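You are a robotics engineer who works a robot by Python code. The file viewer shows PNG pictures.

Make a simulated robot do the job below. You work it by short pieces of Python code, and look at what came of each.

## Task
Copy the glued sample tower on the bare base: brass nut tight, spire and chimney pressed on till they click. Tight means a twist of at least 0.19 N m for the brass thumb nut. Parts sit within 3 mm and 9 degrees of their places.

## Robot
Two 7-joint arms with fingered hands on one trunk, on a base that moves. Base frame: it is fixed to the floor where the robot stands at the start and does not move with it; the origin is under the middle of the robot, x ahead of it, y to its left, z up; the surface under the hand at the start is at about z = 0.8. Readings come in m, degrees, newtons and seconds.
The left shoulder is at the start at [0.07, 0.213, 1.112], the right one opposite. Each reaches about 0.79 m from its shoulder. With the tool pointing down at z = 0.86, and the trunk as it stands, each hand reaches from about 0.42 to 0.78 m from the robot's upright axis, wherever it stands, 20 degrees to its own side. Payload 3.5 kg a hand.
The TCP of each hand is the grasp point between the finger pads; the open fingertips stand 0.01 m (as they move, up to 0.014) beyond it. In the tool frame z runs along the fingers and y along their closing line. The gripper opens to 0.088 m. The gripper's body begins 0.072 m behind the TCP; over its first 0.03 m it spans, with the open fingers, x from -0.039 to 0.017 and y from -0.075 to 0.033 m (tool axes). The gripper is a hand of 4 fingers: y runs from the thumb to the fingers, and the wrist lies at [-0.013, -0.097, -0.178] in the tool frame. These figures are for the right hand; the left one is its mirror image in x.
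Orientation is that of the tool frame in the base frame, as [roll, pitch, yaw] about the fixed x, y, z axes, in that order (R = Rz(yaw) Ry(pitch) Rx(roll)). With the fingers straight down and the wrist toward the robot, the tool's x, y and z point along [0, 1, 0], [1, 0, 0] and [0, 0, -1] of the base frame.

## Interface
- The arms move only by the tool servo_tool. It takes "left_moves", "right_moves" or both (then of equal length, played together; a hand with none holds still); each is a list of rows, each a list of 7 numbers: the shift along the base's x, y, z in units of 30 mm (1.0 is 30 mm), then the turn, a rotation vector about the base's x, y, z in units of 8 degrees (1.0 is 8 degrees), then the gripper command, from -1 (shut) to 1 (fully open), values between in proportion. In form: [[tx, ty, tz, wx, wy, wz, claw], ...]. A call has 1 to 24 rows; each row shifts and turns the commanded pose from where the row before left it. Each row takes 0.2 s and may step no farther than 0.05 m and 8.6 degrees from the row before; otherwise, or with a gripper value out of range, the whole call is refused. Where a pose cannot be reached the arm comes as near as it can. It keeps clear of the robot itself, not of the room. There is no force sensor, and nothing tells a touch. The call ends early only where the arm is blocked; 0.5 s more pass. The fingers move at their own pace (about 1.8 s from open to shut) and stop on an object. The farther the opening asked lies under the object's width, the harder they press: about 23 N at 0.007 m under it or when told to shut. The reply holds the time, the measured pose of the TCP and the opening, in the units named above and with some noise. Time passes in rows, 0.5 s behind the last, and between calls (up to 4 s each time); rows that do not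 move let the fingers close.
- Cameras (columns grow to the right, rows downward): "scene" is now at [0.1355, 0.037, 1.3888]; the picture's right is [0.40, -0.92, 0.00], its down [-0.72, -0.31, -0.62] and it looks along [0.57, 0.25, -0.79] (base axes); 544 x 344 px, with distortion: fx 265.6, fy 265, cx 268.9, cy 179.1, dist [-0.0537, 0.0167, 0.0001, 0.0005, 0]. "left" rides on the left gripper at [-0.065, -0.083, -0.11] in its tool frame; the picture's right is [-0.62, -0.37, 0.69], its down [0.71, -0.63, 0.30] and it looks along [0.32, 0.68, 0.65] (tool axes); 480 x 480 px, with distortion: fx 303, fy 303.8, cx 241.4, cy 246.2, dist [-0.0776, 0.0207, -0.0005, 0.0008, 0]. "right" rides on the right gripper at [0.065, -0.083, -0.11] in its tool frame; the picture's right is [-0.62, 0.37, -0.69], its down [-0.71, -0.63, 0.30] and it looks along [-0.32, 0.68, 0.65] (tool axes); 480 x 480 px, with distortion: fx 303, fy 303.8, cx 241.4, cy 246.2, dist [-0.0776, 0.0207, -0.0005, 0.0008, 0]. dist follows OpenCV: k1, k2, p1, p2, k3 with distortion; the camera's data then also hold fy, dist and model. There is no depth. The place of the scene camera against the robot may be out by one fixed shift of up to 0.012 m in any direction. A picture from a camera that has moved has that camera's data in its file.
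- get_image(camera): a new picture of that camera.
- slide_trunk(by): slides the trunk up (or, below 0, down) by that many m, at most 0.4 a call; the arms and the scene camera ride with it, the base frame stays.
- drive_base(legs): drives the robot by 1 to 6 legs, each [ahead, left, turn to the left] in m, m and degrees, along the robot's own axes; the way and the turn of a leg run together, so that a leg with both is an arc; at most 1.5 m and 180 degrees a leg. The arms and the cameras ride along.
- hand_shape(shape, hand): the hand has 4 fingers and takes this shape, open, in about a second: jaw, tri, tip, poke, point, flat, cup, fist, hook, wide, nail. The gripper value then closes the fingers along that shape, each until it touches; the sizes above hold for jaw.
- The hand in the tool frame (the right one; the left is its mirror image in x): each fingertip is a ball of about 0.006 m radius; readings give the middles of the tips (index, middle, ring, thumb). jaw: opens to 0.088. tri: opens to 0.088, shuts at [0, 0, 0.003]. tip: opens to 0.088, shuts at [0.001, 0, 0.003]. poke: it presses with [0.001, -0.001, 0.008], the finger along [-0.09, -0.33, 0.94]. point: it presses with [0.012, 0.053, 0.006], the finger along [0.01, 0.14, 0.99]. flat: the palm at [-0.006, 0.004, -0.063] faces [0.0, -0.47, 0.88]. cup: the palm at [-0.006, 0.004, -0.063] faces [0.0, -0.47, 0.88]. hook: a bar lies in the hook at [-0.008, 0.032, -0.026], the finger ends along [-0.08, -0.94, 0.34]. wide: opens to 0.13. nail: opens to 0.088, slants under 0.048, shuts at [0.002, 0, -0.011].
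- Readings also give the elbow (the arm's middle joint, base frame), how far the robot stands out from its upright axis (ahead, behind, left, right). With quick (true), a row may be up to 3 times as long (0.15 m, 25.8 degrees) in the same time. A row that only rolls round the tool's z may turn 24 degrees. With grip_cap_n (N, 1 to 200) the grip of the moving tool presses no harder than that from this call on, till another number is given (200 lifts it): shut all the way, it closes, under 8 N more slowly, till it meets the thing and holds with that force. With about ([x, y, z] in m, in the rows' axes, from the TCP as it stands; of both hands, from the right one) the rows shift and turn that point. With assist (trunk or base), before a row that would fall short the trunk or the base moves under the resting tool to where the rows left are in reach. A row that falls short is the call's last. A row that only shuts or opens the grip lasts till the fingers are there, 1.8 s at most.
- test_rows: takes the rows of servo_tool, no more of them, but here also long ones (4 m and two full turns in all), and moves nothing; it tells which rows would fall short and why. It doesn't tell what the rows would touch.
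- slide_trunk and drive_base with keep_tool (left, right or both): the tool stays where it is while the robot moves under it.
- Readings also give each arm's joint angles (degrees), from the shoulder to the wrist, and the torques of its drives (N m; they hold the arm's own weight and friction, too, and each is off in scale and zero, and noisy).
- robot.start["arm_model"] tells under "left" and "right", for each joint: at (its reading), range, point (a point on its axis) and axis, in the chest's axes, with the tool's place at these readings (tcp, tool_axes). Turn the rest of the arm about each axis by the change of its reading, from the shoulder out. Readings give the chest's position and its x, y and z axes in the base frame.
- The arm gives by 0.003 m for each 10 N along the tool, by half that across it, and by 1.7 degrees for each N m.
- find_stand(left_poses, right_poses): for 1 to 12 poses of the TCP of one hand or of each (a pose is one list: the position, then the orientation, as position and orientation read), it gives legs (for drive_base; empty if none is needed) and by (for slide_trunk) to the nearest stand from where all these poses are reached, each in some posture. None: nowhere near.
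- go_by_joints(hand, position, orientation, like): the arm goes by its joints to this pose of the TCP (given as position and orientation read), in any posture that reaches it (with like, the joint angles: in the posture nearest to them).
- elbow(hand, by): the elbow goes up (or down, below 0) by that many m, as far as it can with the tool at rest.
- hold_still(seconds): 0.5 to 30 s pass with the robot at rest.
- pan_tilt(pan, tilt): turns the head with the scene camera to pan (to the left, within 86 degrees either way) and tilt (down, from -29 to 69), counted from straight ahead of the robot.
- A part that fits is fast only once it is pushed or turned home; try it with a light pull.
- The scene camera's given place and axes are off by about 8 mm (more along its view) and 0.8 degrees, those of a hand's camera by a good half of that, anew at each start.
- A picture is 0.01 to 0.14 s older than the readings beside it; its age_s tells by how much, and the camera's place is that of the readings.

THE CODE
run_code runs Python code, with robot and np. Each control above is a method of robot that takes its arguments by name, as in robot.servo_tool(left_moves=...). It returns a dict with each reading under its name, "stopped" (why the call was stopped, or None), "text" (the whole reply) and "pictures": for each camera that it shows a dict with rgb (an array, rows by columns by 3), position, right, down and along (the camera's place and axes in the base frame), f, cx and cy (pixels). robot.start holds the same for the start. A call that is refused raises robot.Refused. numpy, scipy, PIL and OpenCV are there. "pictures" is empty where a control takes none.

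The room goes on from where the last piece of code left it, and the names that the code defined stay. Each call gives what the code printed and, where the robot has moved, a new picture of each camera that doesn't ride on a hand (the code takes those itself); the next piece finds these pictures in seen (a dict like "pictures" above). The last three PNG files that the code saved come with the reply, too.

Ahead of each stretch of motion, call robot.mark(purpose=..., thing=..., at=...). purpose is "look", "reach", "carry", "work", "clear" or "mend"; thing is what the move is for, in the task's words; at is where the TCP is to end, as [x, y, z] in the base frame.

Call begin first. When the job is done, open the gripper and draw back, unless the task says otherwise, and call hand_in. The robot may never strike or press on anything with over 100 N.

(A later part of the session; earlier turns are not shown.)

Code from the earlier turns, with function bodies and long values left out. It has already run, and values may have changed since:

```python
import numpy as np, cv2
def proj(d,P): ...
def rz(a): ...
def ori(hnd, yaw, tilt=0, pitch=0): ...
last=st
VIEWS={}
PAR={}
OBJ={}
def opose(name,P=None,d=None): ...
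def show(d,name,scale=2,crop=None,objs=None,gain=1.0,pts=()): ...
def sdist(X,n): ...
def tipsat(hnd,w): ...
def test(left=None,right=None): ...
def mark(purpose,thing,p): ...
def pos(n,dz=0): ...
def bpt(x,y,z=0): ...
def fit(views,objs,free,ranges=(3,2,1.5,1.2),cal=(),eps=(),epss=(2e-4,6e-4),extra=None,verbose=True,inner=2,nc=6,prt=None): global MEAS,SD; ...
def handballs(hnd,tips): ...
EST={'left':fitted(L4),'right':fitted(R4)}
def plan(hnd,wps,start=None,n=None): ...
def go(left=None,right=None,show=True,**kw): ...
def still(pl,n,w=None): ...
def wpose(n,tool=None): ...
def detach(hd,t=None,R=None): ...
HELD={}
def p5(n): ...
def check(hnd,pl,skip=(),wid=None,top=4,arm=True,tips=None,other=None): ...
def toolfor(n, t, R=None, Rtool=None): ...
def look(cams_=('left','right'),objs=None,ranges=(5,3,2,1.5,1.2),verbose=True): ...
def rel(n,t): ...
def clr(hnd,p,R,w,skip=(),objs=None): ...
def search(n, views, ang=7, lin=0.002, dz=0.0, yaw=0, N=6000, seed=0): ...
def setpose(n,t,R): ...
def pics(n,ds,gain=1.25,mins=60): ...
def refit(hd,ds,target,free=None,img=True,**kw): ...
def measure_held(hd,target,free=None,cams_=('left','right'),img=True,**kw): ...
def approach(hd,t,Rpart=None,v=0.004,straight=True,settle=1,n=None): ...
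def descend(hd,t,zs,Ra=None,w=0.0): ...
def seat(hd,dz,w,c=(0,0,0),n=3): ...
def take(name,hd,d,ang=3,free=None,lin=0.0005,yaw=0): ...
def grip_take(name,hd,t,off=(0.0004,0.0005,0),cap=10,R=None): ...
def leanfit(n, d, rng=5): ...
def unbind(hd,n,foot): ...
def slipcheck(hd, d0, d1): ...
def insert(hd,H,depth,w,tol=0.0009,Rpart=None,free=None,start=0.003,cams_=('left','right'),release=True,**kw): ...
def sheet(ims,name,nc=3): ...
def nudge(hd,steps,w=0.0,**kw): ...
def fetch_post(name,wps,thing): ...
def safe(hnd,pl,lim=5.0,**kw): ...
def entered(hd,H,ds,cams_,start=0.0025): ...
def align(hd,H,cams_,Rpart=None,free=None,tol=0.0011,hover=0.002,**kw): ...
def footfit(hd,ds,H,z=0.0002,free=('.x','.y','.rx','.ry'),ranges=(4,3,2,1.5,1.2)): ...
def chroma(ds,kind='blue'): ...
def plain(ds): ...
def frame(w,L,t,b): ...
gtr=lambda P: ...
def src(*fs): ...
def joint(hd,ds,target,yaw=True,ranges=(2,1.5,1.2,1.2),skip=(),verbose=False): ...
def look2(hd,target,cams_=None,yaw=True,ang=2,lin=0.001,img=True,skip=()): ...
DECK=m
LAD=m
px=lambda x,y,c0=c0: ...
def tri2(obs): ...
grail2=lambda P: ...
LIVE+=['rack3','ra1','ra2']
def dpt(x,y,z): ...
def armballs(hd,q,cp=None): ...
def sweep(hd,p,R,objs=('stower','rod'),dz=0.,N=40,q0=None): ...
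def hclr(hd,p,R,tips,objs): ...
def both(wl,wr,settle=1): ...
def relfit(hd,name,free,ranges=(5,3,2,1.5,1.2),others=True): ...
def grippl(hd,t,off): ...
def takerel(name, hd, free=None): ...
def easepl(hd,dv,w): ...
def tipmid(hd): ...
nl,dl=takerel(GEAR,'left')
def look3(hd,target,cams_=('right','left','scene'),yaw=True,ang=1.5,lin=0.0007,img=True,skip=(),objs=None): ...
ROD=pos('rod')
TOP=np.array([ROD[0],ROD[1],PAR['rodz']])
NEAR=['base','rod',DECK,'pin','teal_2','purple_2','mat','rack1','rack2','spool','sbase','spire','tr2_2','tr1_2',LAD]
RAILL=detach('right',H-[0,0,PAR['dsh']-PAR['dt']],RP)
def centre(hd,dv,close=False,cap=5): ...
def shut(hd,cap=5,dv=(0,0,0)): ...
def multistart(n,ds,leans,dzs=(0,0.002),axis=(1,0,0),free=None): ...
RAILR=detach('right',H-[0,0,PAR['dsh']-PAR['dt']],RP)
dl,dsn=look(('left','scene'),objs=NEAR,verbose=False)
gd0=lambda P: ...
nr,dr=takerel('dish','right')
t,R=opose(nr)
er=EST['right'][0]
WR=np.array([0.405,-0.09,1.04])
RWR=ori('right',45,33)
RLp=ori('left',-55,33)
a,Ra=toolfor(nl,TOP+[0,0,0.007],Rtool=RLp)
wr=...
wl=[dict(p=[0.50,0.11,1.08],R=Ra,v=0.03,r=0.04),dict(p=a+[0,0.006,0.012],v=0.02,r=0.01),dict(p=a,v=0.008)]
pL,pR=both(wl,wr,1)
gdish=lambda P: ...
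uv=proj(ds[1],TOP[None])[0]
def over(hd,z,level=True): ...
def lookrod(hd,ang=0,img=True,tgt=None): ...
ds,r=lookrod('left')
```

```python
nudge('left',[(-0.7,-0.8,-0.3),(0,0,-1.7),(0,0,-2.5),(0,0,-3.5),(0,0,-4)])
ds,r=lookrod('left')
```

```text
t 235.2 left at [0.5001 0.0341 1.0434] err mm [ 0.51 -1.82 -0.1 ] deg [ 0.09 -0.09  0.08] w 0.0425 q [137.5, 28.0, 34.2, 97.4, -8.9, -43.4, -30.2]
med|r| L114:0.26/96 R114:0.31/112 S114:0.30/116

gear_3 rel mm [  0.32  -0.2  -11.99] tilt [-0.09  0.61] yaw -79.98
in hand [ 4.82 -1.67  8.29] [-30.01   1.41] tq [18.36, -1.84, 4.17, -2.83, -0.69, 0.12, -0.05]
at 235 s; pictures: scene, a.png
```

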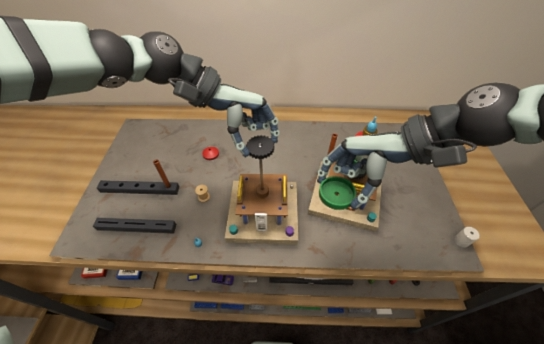

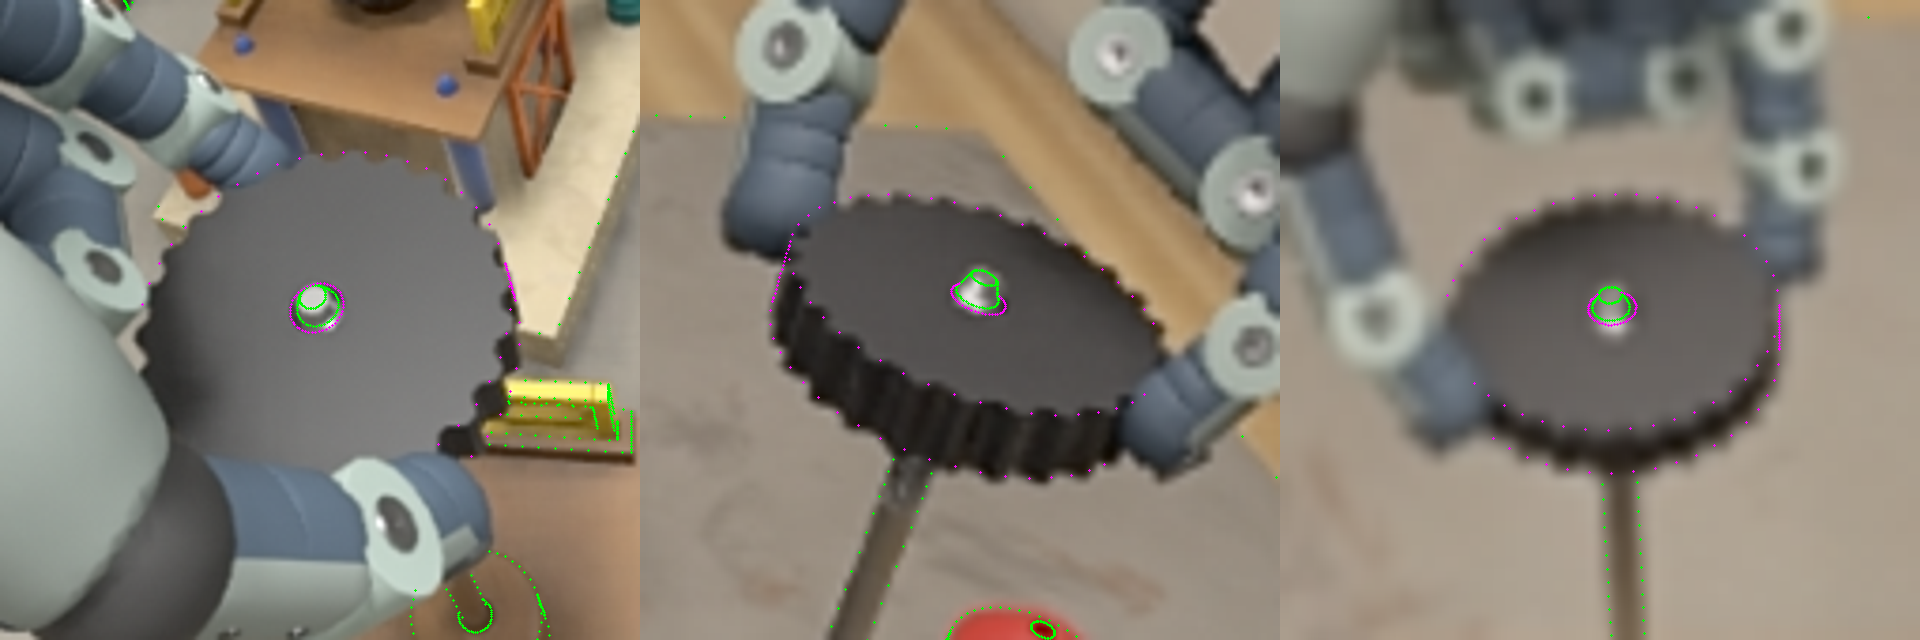

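```python
def slide(hd,zto,lim=4,dxy=None,skip=()):
    n=HELD[hd];t=wpose(n)[0];p,R=EST[hd];c=np.array([ROD[0]-t[0],ROD[1]-t[1],0])*0.7 if dxy is None else np.array([*dxy,0]);dz=zto-t[2]
    pl=plan(hd,[dict(p=p+c+[0,0,dz*0.1],v=0.008,r=0.002),dict(p=p+c+[0,0,dz*0.88],v=0.016,r=0.002),dict(p=p+c+[0,0,dz],v=0.008)]);safe(hd,pl,lim,top=4,skip=('rod',)+tuple(skip));go(**{hd:pl})
ZH=opose(DECK)[0][2]+PAR['hubh'];SG=np.array([ROD[0],ROD[1],ZH]);print(ZH-bpt(0,0)[2])
print(hclr('left',EST['left'][0]-[0,0,0.12],EST['left'][1],tipsat('left',0.055),['rod',RAILL,RAILR,LAD,DECK]))
slide('left',ZH+0.005)
ds,r=lookrod('left',tgt=SG)
```

```text
0.0776818249657828
[(5, 'ra1_4'), (10, 'ra2_2'), (13, 'deck_10')]
left rows 10 margin 33 err 0.0000 [('ra1_4', 11.1, 9, 8), ('deck_10', 11.7, 9, 'part'), ('ra2_2', 15.3, 9, 21), ('p4_2', 26.4, 9, 10)]
t 237.7 left at [0.4996 0.0351 0.9301] err mm [ 0.19 -0.63  2.08] deg [-0.08  0.03 -0.02] w 0.0428 q [124.9, 25.7, 29.2, 98.8, -12.9, -32.5, -40.0]
med|r| L115:0.22/81 R115:0.22/89 S115:0.31/108

gear_3 rel mm [0.1  0.43 7.12] tilt [0.89 0.57] yaw -80.06
in hand [ 4.7  -1.37  8.47] [-29.31   1.94] tq [19.58, -0.73, 3.8, -2.08, -0.66, 0.04, -0.06]
at 238 s; pictures: scene, a.png
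```

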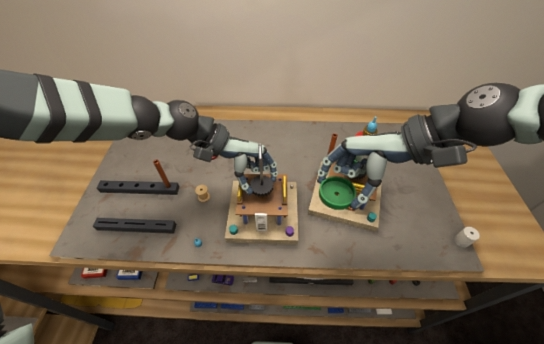

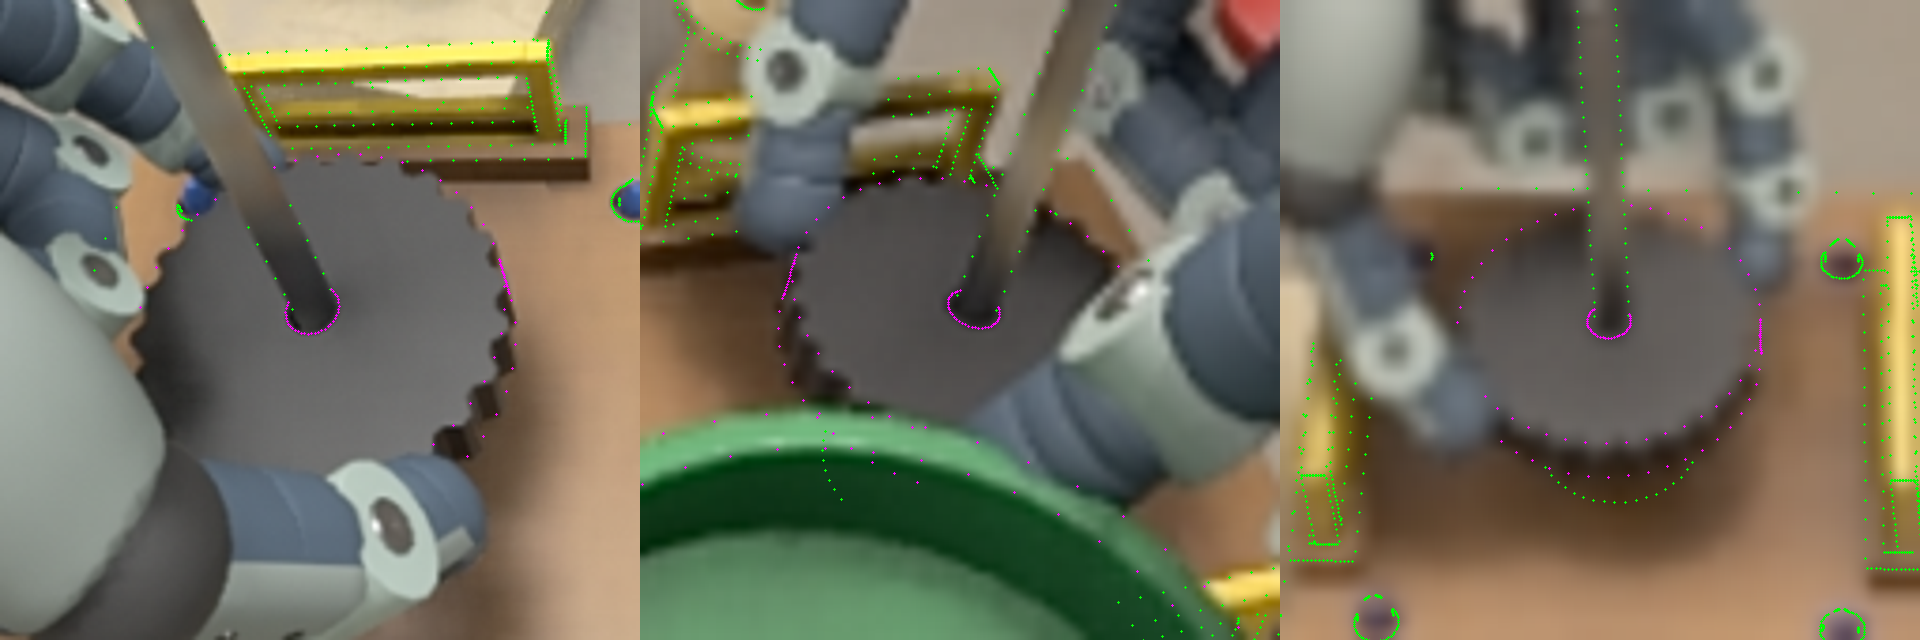

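```python
seat('left',0.0068,0.053,c=(0,-0.0003,0),n=2)
GEAR=detach('left',SG,rz(-80));print(last['left_fingertips'])
ds=look(('left','right','scene'),objs=NEAR,verbose=False);fit(ds,[GEAR],p5(GEAR),ranges=(2,1.5,1.2),prt=[]);rel(GEAR,SG);NEAR.append(GEAR)
def tipsw(hd,w):
    s=1 if hd=='right' else -1;return np.array([[0,w/2+0.006,0.003],[-0.007*s,-0.003,-0.04],[-0.021*s,-0.006,-0.047],[0,-w/2-0.006,0.003]])
for tl in (33,40,46):
    for h in (0.016,0.019,0.022):
        R=ori('left',-45,tl);p=pos('spool',h)-R@[0,0,0.003];B=handballs('left',tipsw('left',0.0193));dd=(sdist(p+B[:,:3]@R.T,'spool')-B[:,3])*1e3
        print(tl,h,'thumb',np.round(dd[5:11],1),'index',np.round(dd[16:22],1),'curled %.1f'%dd[22:44].min())
    for yaw in (-55,-35,-15): print('   ',yaw,clr('left',pos('spool',0.022),ori('left',yaw,tl),0.045,skip=('spool',)),clr('left',TOP+[0,0,0.03],ori('left',yaw,tl),0.02,objs=['stower'])[1],clr('left',SG+[0,0,0.03],ori('left',yaw,tl),0.03,objs=[RAILL,RAILR,GEAR]))
```

```text
t 239.7 left at [0.4994 0.0347 0.9228] err mm [-0.02 -1.63 -0.65] deg [-0.06 -0.04  0.03] w 0.0522 q [124.0, 25.5, 29.0, 98.7, -13.2, -31.8, -40.5]
[[0.0, 0.0324, 0.0027], [0.0075, -0.0025, -0.0412], [0.0211, -0.0054, -0.0486], [0.0005, -0.0339, 0.0017]]
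med|r| L116:0.41/43 R116:0.39/85 S116:0.28/122

gear_4 rel mm [-0.53 -0.23  1.84] tilt [0.95 1.12] yaw -79.99
33 0.016 thumb [ 7.8  4.2  1.5  1.1  0.7 -1.2] index [ 8.7  4.7  1.9  1.3  1.  -1.2] curled 9.4
33 0.019 thumb [ 9.   4.7  1.4 -0.5  0.7 -1.2] index [10.1  5.5  1.9 -0.3  1.  -1.2] curled 10.8
33 0.022 thumb [10.6  5.8  1.7 -1.1 -1.2 -1.2] index [11.8  6.8  2.3 -0.7 -1.2 -1.2] curled 12.6
    -55 ([(-27, 'chim', 54), (14, 'mat', 21)], 58) 31 ([(11, 'gear_4', 21), (25, 'ra1_4', 9)], 44)
    -35 ([(-22, 'chim', 54), (14, 'mat', 21)], 54) 26 ([(11, 'gear_4', 21), (29, 'ra1_4', 8)], 32)
    -15 ([(5, 'chim', 51), (14, 'mat', 21)], 40) 26 ([(11, 'gear_4', 21), (27, 'ra1_4', 37)], 21)
40 0.016 thumb [ 8.7  5.2  2.3  1.9  0.8 -1.2] index [ 9.4  5.6  2.6  2.   1.1 -1.2] curled 10.6
40 0.019 thumb [ 9.5  5.3  2.1  0.1  0.8 -1.2] index [10.4  5.9  2.5  0.3  1.1 -1.2] curled 11.5
40 0.022 thumb [10.7  6.1  2.1 -0.7 -0.9 -1.2] index [11.8  6.9  2.7 -0.4 -0.8 -1.2] curled 12.7
    -55 ([(-19, 'chim', 54), (14, 'mat', 21)], 54) 35 ([(11, 'gear_4', 21), (25, 'ra1_4', 9)], 48)
    -35 ([(-25, 'chim', 54), (14, 'mat', 21)], 59) 29 ([(11, 'gear_4', 21), (28, 'ra1_4', 8)], 35)
    -15 ([(-1, 'chim', 51), (14, 'mat', 21)], 44) 25 ([(11, 'gear_4', 10), (23, 'ra1_4', 37)], 22)
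46 0.016 thumb [ 9.6  6.   3.2  2.7  0.9 -1.2] index [10.2  6.4  3.4  2.6  1.1 -1.2] curled 12.0
46 0.019 thumb [10.1  6.   2.7  0.8  0.9 -1.2] index [10.9  6.5  3.1  0.8  1.1 -1.2] curled 12.5
46 0.022 thumb [11.   6.5  2.7 -0.3 -0.5 -1.2] index [12.   7.2  3.1 -0.1 -0.5 -1.2] curled 13.2
    -55 ([(-11, 'chim', 54), (14, 'mat', 21)], 46) 40 ([(11, 'gear_4', 21), (24, 'ra1_4', 8)], 52)
    -35 ([(-22, 'chim', 54), (14, 'mat', 21)], 61) 32 ([(11, 'gear_4', 21), (27, 'ra1_4', 40)], 37)
    -15 ([(-6, 'chim', 51), (14, 'mat', 21)], 47) 25 ([(11, 'gear_4', 10), (19, 'ra1_4', 37)], 23)
at 240 s; pictures: scene
```

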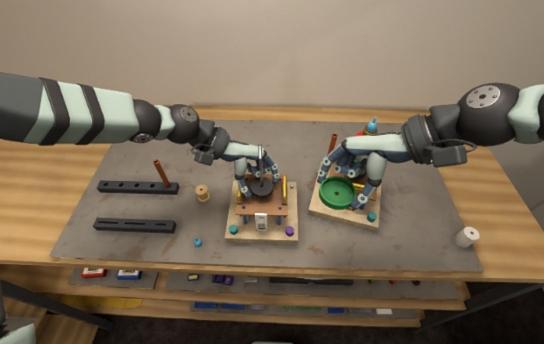

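```python
for tl in (33,40):
    for yaw in (-110,-95,-80,-5,5,15,25): print(tl,yaw,clr('left',pos('spool',0.02),ori('left',yaw,tl),0.044,skip=('spool','mat')),[x[3] for x in sweep('left',pos('spool',0.02),ori('left',yaw,tl),objs=('chim','rod'),N=5)])
```

```text
33 -110 ([(27, 'chim', 67), (33, 'base', 15)], 9) [21, 21, 37, 42]
33 -95 ([(23, 'chim', 64), (33, 'rack1', 4)], 22) [-7, -6, 11, 33, 39]
33 -80 ([(10, 'chim', 62), (30, 'rack1', 4)], 36) [4, 23, 24, 28, 31]
33 -5 ([(9, 'chim', 50), (27, 'rack1', 35)], 34) [60, 60, 60, 60]
33 5 ([(10, 'chim', 49), (25, 'rack1', 35)], 29) [75, 75, 75, 75]
33 15 ([(15, 'chim', 49), (24, 'rack1', 36)], 24) [89, 89, 89, 89]
33 25 ([(22, 'chim', 49), (24, 'rack1', 36)], 21) [104, 104, 104, 104]
40 -110 ([(31, 'base', 15), (34, 'chim', 67)], None) []
40 -95 ([(23, 'chim', 67), (32, 'rack1', 4)], 4) [18, 17, 18, 20]
40 -80 ([(12, 'chim', 63), (29, 'rack1', 4)], 25) [-8, 12, 13, 24, 26]
40 -5 ([(3, 'chim', 50), (21, 'rack1', 34)], 37) [57, 57, 57, 57]
40 5 ([(5, 'chim', 49), (19, 'rack1', 35)], 31) [73, 73, 73, 73]
40 15 ([(11, 'chim', 49), (18, 'rack1', 35)], 26) [89, 89, 89, 89]
40 25 ([(19, 'rack1', 35), (20, 'chim', 49)], 22) [104, 104, 104, 104]
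at 240 s; pictures: none, as the robot has not moved
```

```python
el=EST['left'][0];Rl=ori('left',20,33);HS=0.017;tpl=pos('spool',HS);gl=tpl-Rl@np.array([0,-0.0005,0.003])
wl=[dict(p=el+[0.003,0.002,0.022],v=0.012,r=0.01),dict(p=el+[0.045,0.04,0.04],v=0.025,r=0.025),dict(p=gl+[-0.006,-0.018,0.085],R=Rl,w=0.044,v=0.04,r=0.03),dict(p=gl+[0,-0.002,0.03],v=0.025,r=0.01),dict(p=gl+[0,0,0.002],v=0.014)]
pl=still(plan('left',wl),1);safe('left',pl,3,top=7);test(left=pl)
mark('reach','wooden spool',gl);go(left=pl)
dl=relfit('left','spool',('.x','.y'),ranges=(3,2,1.5,1.2));pics('spool',[dl])
tpl=pos('spool',HS);r=tpl-tipmid('left');print('target - tips',r*1e3,'in tool axes',rz(-20)@r*1e3)
```

```text
left rows 20 margin 17 err 0.0000 [('gear_4', 1.3, 0, 10), ('spool', 7.5, 17, 21), ('ra1_4', 8.2, 0, 8), ('ra2_2', 8.7, 0, 21), ('mat', 13.3, 18, 21), ('deck_10', 14.4, 0, 10), ('chim', 16.7, 18, 49)]
Traceback (most recent call last):
  File "code157", line 4, in <module>
    pl=still(plan('left',wl),1);safe('left',pl,3,top=7);test(left=pl)
                                ~~~~^^^^^^^^^^^^^^^^^^^
  File "code53", line 6, in safe
    s=f.getvalue();print(s,end='');L=eval(s[s.index('['):]);assert L[0][1]>=lim,'too close';assert float(s.split('err ')[1].split()[0])<0.003,'reach'
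                                                                   ^^^^^^^^^^^^
AssertionError: too close
at 240 s; pictures: none, as the robot has not moved
```

```python
wl[0]['w']=0.056;wl[1]['w']=0.056
pl=still(plan('left',wl),1);safe('left',pl,1,top=7)
mark('reach','wooden spool',gl);go(left=pl)
dl=relfit('left','spool',('.x','.y'),ranges=(3,2,1.5,1.2));pics('spool',[dl])
tpl=pos('spool',HS);r=tpl-tipmid('left');print('target - tips',r*1e3,'in tool axes',rz(-20)@r*1e3)
```

```text
left rows 20 margin 17 err 0.0000 [('gear_4', 1.8, 0, 10), ('spool', 7.5, 17, 21), ('ra1_4', 7.9, 0, 8), ('ra2_2', 8.3, 0, 21), ('mat', 13.3, 18, 21), ('deck_10', 14.8, 0, 10), ('chim', 16.7, 18, 49)]
t 243.9 left at [0.54   0.1927 0.8341] err mm [0.72 0.42 0.62] deg [0.56 0.14 0.06] w 0.0436 q [123.1, 42.0, 17.5, 121.0, -0.1, 33.6, -7.7]
L117 med 0.10 n 205 eps [-0.4  1.   1.   0.8 -1.2 -0.1] sd [0.19 0.12 0.17 0.52 0.71 0.52]
    left fit-plan mm [ 0.77  1.28 -0.54] deg [0.61 0.08 0.1 ]
med|r| L117:0.12/188
spool.x=539.13(0.03)  spool.y=190.58(0.02)
target - tips [-0.9132 -1.6466 -1.9458] in tool axes [-1.4213 -1.2349 -1.9458]
at 244 s; pictures: scene, a.png
```

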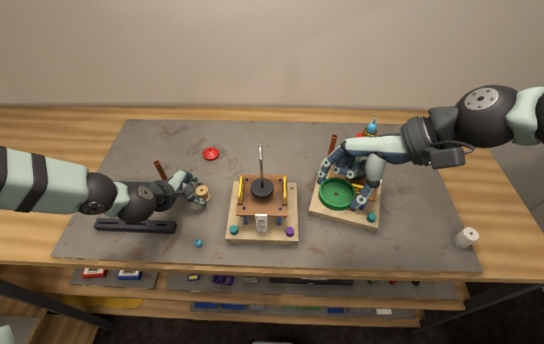

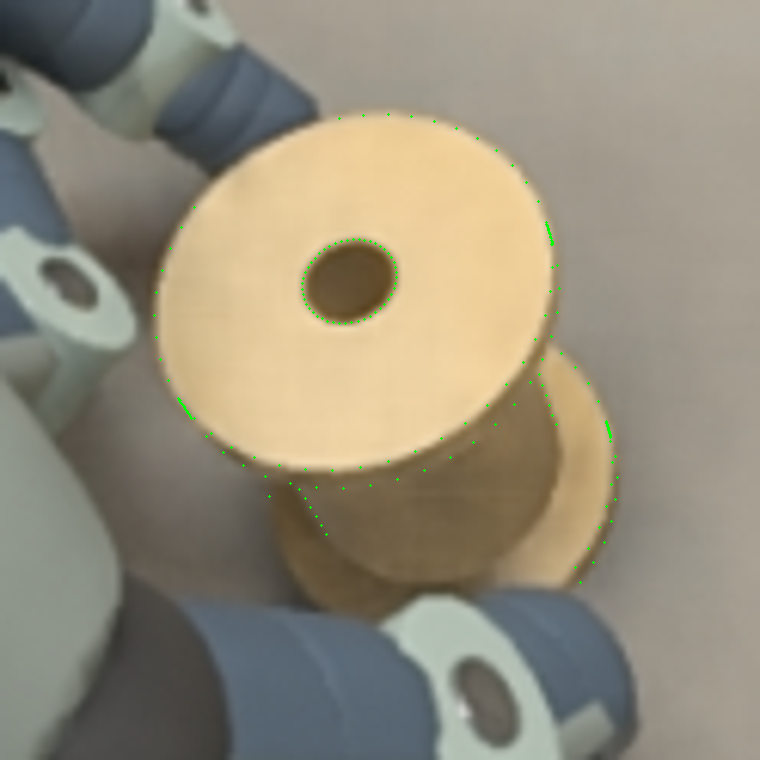

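```python
def pinch(hd,name,h,yaw,cap=5,bias=0.0006,tol=0.0008):
    u=rz(yaw)@[1,0,0.];tp=pos(name,h);centre(hd,tp-tipmid(hd)-bias*u)
    d=relfit(hd,name,('.x','.y'),ranges=(2,1.5,1.2));r=pos(name,h)-tipmid(hd)-bias*u;q=rz(-yaw)@r;print('left over (along, across, up)',np.round(q*1e3,2))
    shut(hd,cap,0.8*r if (abs(q[1])>tol or abs(q[0])>0.0015 or abs(q[2])>0.0012) else (0,0,0))
    n,d=takerel(name,hd);fit([d],[n],[n+k for k in('.x','.y')],ranges=(4,3,2,1.5,1.2));print('part - tips',np.round(rz(-yaw)@(wpose(n)[0]+[0,0,h]-tipmid(hd))*1e3,2));pics(n,[d]);return n,d
nl,dl=pinch('left','spool',HS,20)
```

```text
t 244.7 left at [0.5381 0.1906 0.8304] err mm [-0.49 -1.12 -0.53] deg [ 0.   0.1 -0. ] w 0.0436 q [122.5, 41.7, 17.7, 121.1, -0.3, 34.1, -7.7]
L118 med 0.11 n 206 eps [-0.7  0.1  0.8  1.2 -0.4 -0.6] sd [0.18 0.12 0.16 0.52 0.69 0.53]
    left fit-plan mm [ 0.17 -0.29 -0.83] deg [-0.    0.02  0.02]
med|r| L118:0.10/190
spool.x=539.14(0.03)  spool.y=190.50(0.02)
left over (along, across, up) [-0.07  0.26  0.83]
t 246.6 left at [0.538  0.1907 0.8306] err mm [-0.75 -0.77  0.41] deg [ 0.02  0.08 -0.02] w 0.0184 q [122.5, 41.7, 17.7, 121.1, -0.3, 34.1, -7.6]
[[0.0006, 0.0127, 0.0035], [0.0064, -0.0031, -0.0443], [0.0207, -0.0061, -0.0498], [0.0002, -0.0166, 0.0016]]
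L119 med 0.10 n 204 eps [-0.5 -0.3  0.5  1.6 -0.1 -0.8] sd [0.19 0.12 0.17 0.52 0.71 0.53]
    left fit-plan mm [ 0.03 -0.33  0.46] deg [-0.01 -0.02 -0.01]
spool_1 origin in hand [ 9.4   0.13 16.12] axis at tips [1.07 0.16] lean [-30.71   0.12]
med|r| L119:0.27/154
spool_1.x=-2.04(0.04)  spool_1.y=0.37(0.03)
part - tips [0.32 1.38 0.72]
at 247 s; pictures: scene, a.png
```

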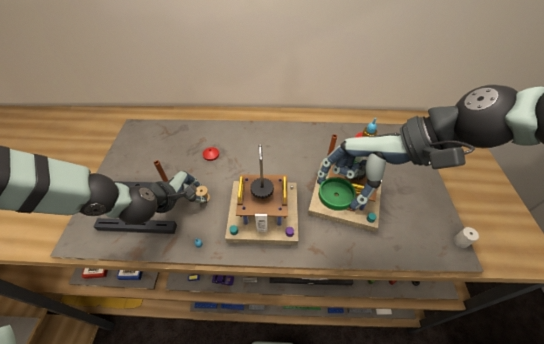

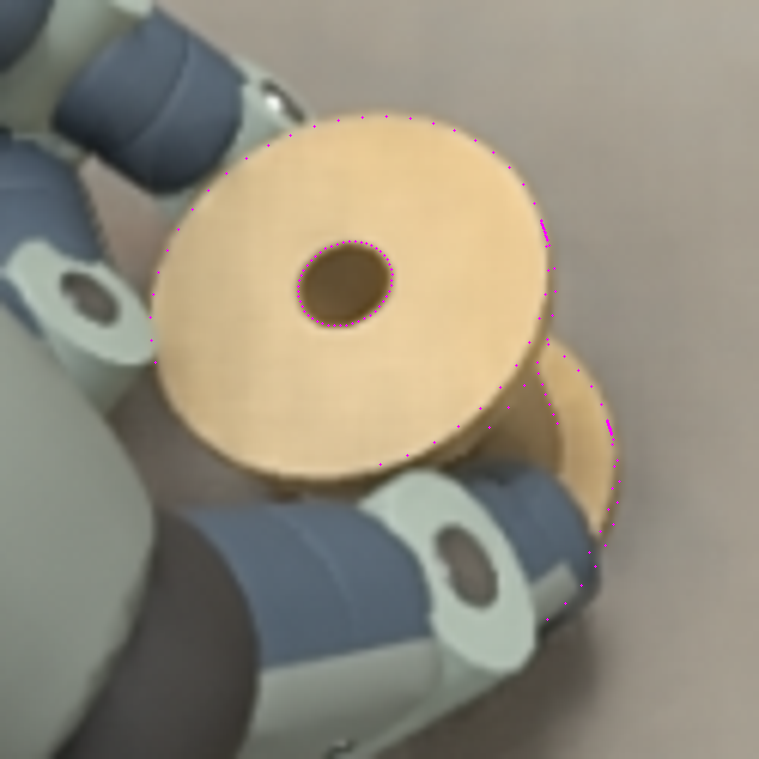

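```python
el=EST['left'][0];a,Ra=toolfor(nl,TOP+[0,0,0.008],Rtool=ori('left',-50,33))
wl=[dict(p=el+[0,-0.001,0.02],v=0.009,r=0.008),dict(p=el+[-0.008,-0.022,0.10],v=0.03,r=0.04),dict(p=[0.508,0.10,1.095],R=Ra,v=0.04,r=0.04),dict(p=a+[0,0.006,0.012],v=0.02,r=0.01),dict(p=a,v=0.008)]
pl=still(plan('left',wl),1);safe('left',pl,8,top=5);test(left=pl)
mark('carry','wooden spool',a-[0,0,0.131]);go(left=pl)
ds,r=lookrod('left',ang=6)
```

```text
left rows 21 margin 15 err 0.0000 [('mat', 8.0, 1, 'part'), ('rod', 14.9, 19, 'part'), ('chim', 18.5, 0, 49), ('rack1', 24.1, 0, 36), ('rack2', 52.7, 0, 52)]
left every row is in reach
left fingertips at the last pose, as now bent (base frame): [[0.458, 0.215, 1.069], [0.458, 0.25, 1.105], [0.462, 0.265, 1.103], [0.431, 0.229, 1.07]]
t 251.1 left at [0.4961 0.0342 1.0711] err mm [-3.04 -1.13 -1.14] deg [-0.29  0.11 -0.19] w 0.0183 q [141.2, 29.5, 36.7, 99.0, -3.8, -42.8, -25.2]
med|r| L120:0.13/149 R120:0.28/259 S120:0.29/221

spool_1 rel mm [-2.74 -0.2   7.12] tilt [1.07 0.66] yaw -70.25
in hand [ 9.77 -1.86 14.99] [-29.89   0.47] tq [17.73, -2.24, 4.39, -3.13, -0.65, 0.16, -0.03]
at 251 s; pictures: scene, a.png
```

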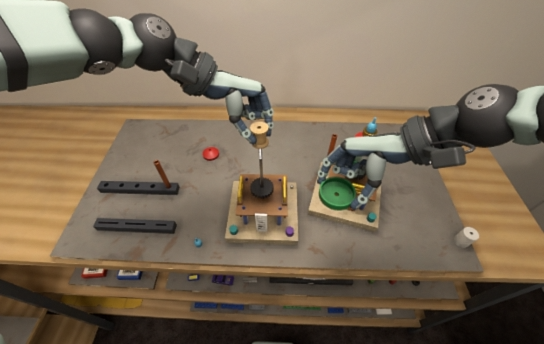

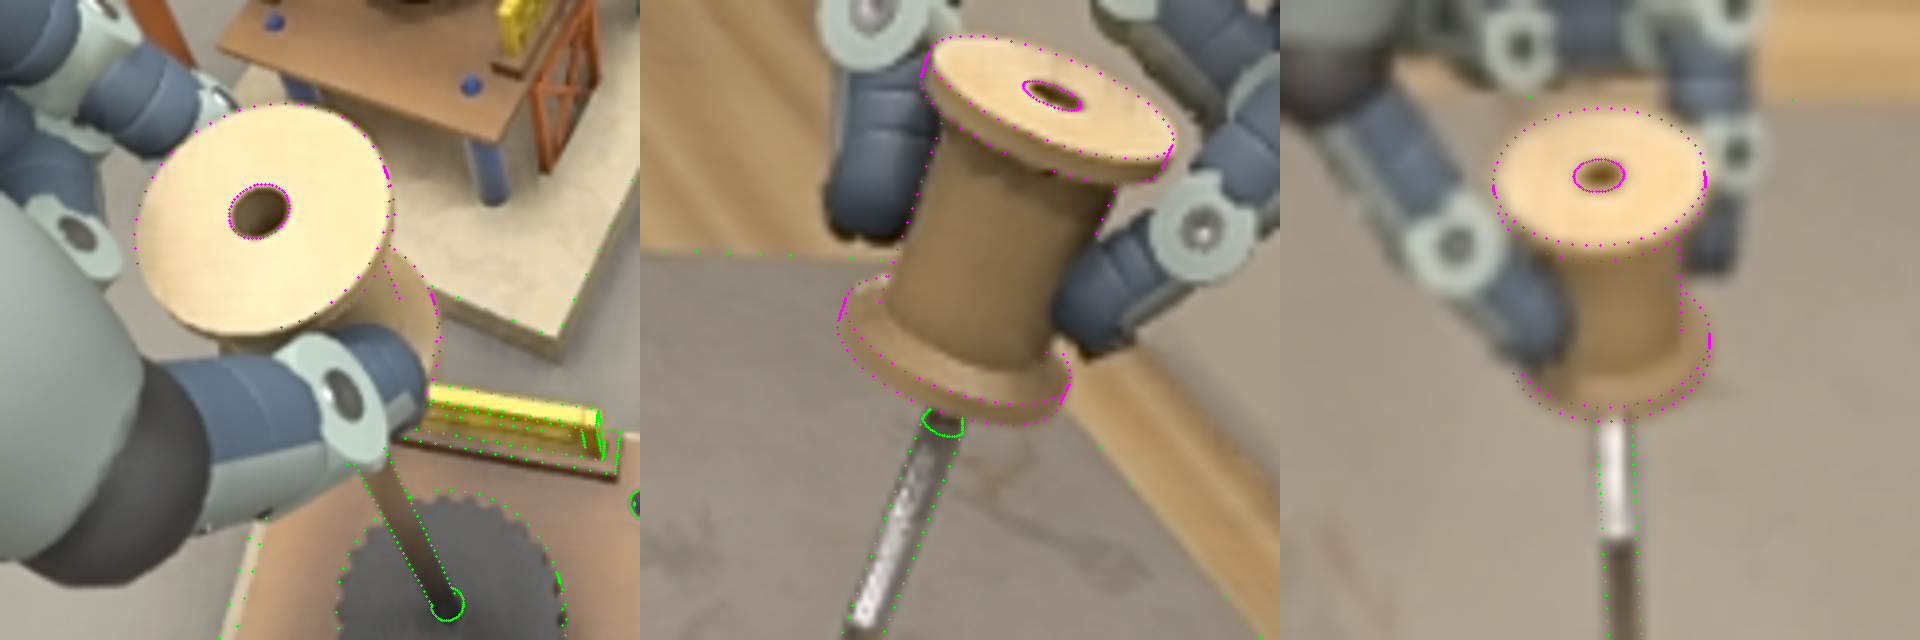

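```python
def over(hd,z,k=0.8):
    n=HELD[hd];t=wpose(n)[0];tg=TOP+[0,0,z];tg[:2]=t[:2]+k*(tg[:2]-t[:2])
    a,Ra=toolfor(n,tg,Rtool=EST[hd][1]);p,R=EST[hd];go(**{hd:[(p,R,0.),(a+[0,0,0.45*(p-a)[2]],Ra,0.),(a,Ra,0.),(a,Ra,0.)]})
def thread(hd,r,depth=12):
    c=-0.8*r*1e3;z=r[2]*1e3;nudge(hd,[(c[0],c[1],-max(z,0)),(0,0,-1.7),(0,0,-2.5),(0,0,-(depth-4.2)/2),(0,0,-(depth-4.2)/2)])
over('left',0.001);ds,r=lookrod('left',img=False)
if np.hypot(*r[:2])<0.0016:
    thread('left',r);ds,r=lookrod('left')
```

```text
t 251.8 left at [0.4988 0.0332 1.0651] err mm [ 0.34 -1.83  0.61] deg [-0.1   0.16  0.05] w 0.0183 q [141.1, 29.0, 36.1, 99.3, -3.8, -41.7, -26.2]
med|r| L121:0.11/150 R121:0.23/257 S121:0.36/218

spool_1 rel mm [-0.01 -0.25  1.27] tilt [0.27 0.13] yaw -70.25
in hand [ 9.79 -1.82 15.1 ] [-29.82   0.5 ] tq [17.83, -2.22, 4.5, -3.25, -0.66, 0.06, -0.02]
t 253.3 left at [0.4993 0.0334 1.0515] err mm [ 0.17 -1.77 -0.11] deg [ 0.09 -0.02 -0.02] w 0.0183 q [139.9, 28.8, 35.5, 100.0, -4.2, -40.1, -27.2]
med|r| L122:0.15/150 R122:0.25/254 S122:0.28/222

spool_1 rel mm [  0.12  -0.01 -11.29] tilt [0.31 0.12] yaw -70.23
in hand [ 9.75 -1.85 15.09] [-29.78   0.53] tq [17.73, -2.46, 4.68, -3.18, -0.69, 0.21, 0.0]
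at 253 s; pictures: scene, a.png
```

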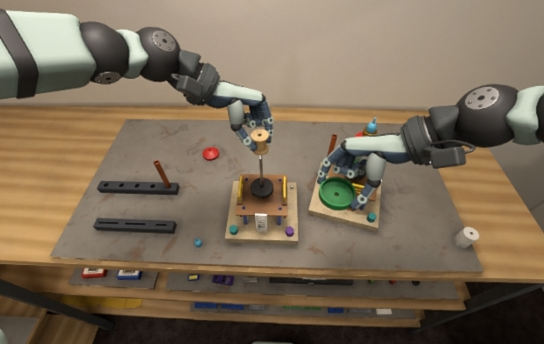

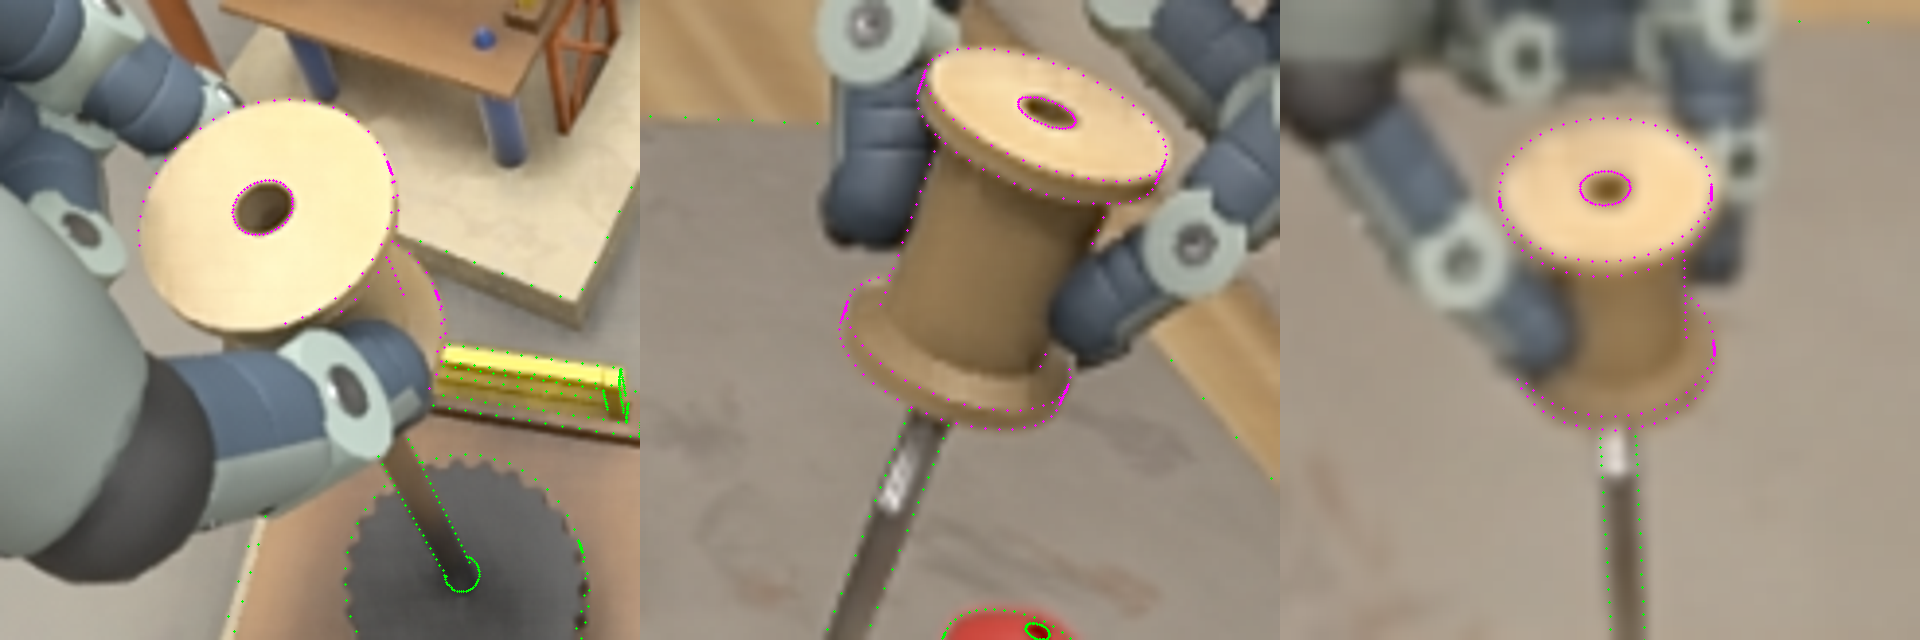

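```python
fit(ds+[VIEWS['L120'],VIEWS['R120']],[GEAR],p5(GEAR),ranges=(2,1.5,1.2),prt=[]);rel(GEAR,SG)
ZG=bpt(0,0)[2]+0.088;SS=np.array([ROD[0],ROD[1],ZG])
slide('left',ZG+0.004,lim=2)
ds,r=lookrod('left',tgt=SS)
```

```text
med|r| L122:0.29/128 R122:0.20/83 S122:0.13/135 L120:0.29/129 R120:0.26/87

gear_4 rel mm [-0.4   1.18  1.22] tilt [ 1.62 -3.49] yaw -80.03
left rows 10 margin 31 err 0.0000 [('gear_4', 3.1, 9, 'part'), ('deck_10', 14.3, 9, 'part'), ('ra1_4', 30.3, 9, 'part'), ('ra2_2', 30.5, 9, 'part')]
t 255.7 left at [0.499  0.0331 0.9463] err mm [-0.23 -2.09  0.53] deg [ 0.38 -0.01 -0.12] w 0.0137 q [127.7, 27.6, 32.3, 102.1, -6.4, -29.1, -36.9]
med|r| L123:0.24/60 R123:0.44/134 S123:0.62/134

spool_1 rel mm [ 1.56 -1.08  5.18] tilt [-1.92 -0.79] yaw -70.44
in hand [10.36 -0.69 14.18] [-31.3   -0.58] tq [20.31, -0.95, 3.74, -2.48, -0.41, 0.35, -0.08]
at 256 s; pictures: scene, a.png
```

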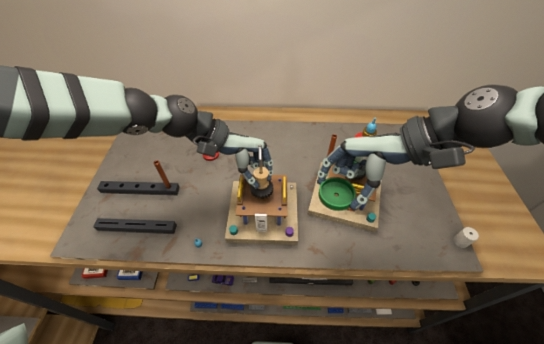

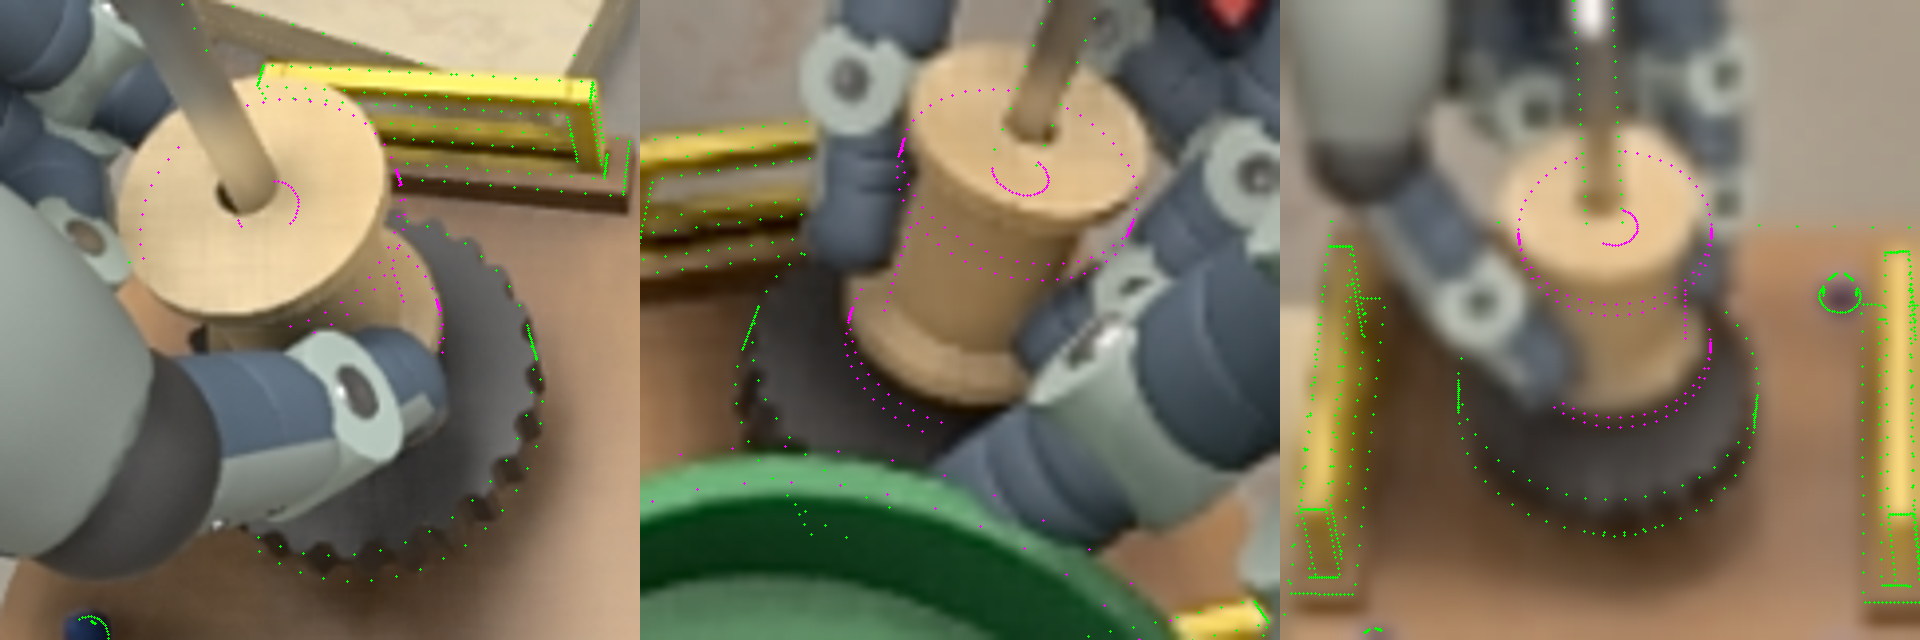

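```python
setpose(GEAR,SG+[0,0,0.0010],rz(-80))
p,R=EST['left'];best=[]
for dz in (0.007,0.009,0.011,0.013):
    t=SS+[0,0,dz];setpose(nl,R.T@(t-p),R.T@np.eye(3));fit(ds,[nl],p5(nl),ranges=(3,2,1.5,1.2),verbose=False)
    best.append((np.mean([np.mean(np.minimum(np.abs(m['r']),0.8)) for m in MEAS]),)+opose(nl))
best.sort(key=lambda b:b[0]);print([round(b[0],3) for b in best]);setpose(nl,*best[0][1:]);rel(nl,SS);print(opose(nl)[0]*1e3,last['left_fingertips'])
print('rod - tips',rz(50)@(np.r_[ROD[:2],0]-tipmid('left'))*1e3, 'tips over spool foot',(tipmid('left')-wpose(nl)[0])[2]);pics(nl,ds[:2])
```

```text
[np.float64(0.249), np.float64(0.249), np.float64(0.251), np.float64(0.349)]
spool_1 rel mm [ 0.28  0.2  11.89] tilt [ 0.17 -0.63] yaw 0.00
[ 6.7533 -2.4879  8.5277] [[-0.0011, 0.0116, 0.0044], [0.0063, -0.0027, -0.0481], [0.0214, -0.0038, -0.0543], [-0.0012, -0.0174, 0.0028]]
rod - tips [   0.4145    3.8695 -943.9419] tips over spool foot 0.008303879215170284
at 256 s; pictures: a.png, b.png
```

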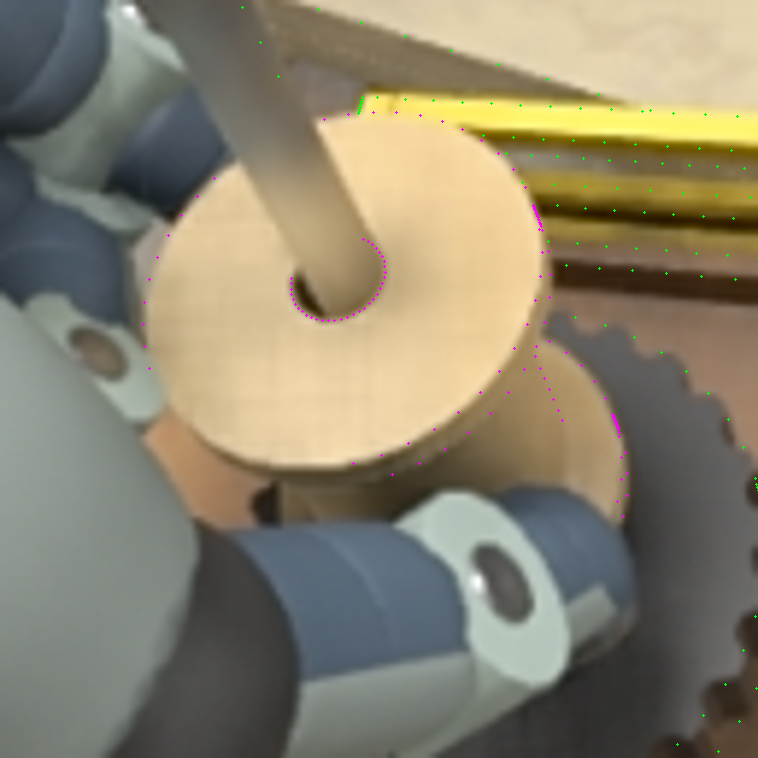

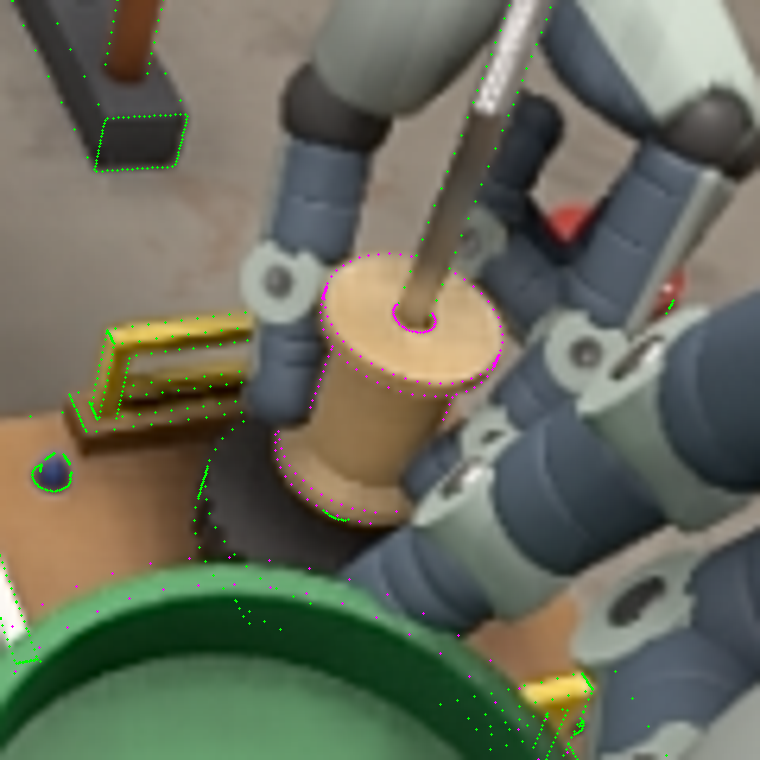

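```python
u=rz(40)@[1,0,0.]
nudge('left',[tuple(u*1.8+[0,0,-1.5]),tuple(u*0.7+[0,0,-3.5]),(0,0,-3.3),(0,0,-2.2)])
ds,r=lookrod('left',tgt=SS,ang=2);print(last['left_fingertips'])
```

```text
t 256.8 left at [0.5003 0.0358 0.9379] err mm [-0.79  0.01  1.95] deg [-0.33  0.09  0.03] w 0.0139 q [126.2, 27.3, 31.9, 101.3, -7.1, -28.8, -37.7]
med|r| L124:0.09/131 R124:0.15/173 S124:0.23/195

spool_1 rel mm [0.93 0.27 3.13] tilt [-0.15  0.09] yaw -0.05
in hand [ 5.73 -1.71  9.44] [-29.88   0.02] tq [19.1, -0.86, 2.88, -3.86, -0.17, 0.8, -0.19]
[[-0.0011, 0.0116, 0.0044], [0.0063, -0.0027, -0.0481], [0.0214, -0.0038, -0.0543], [-0.0012, -0.0174, 0.0028]]
at 257 s; pictures: scene, a.png
```

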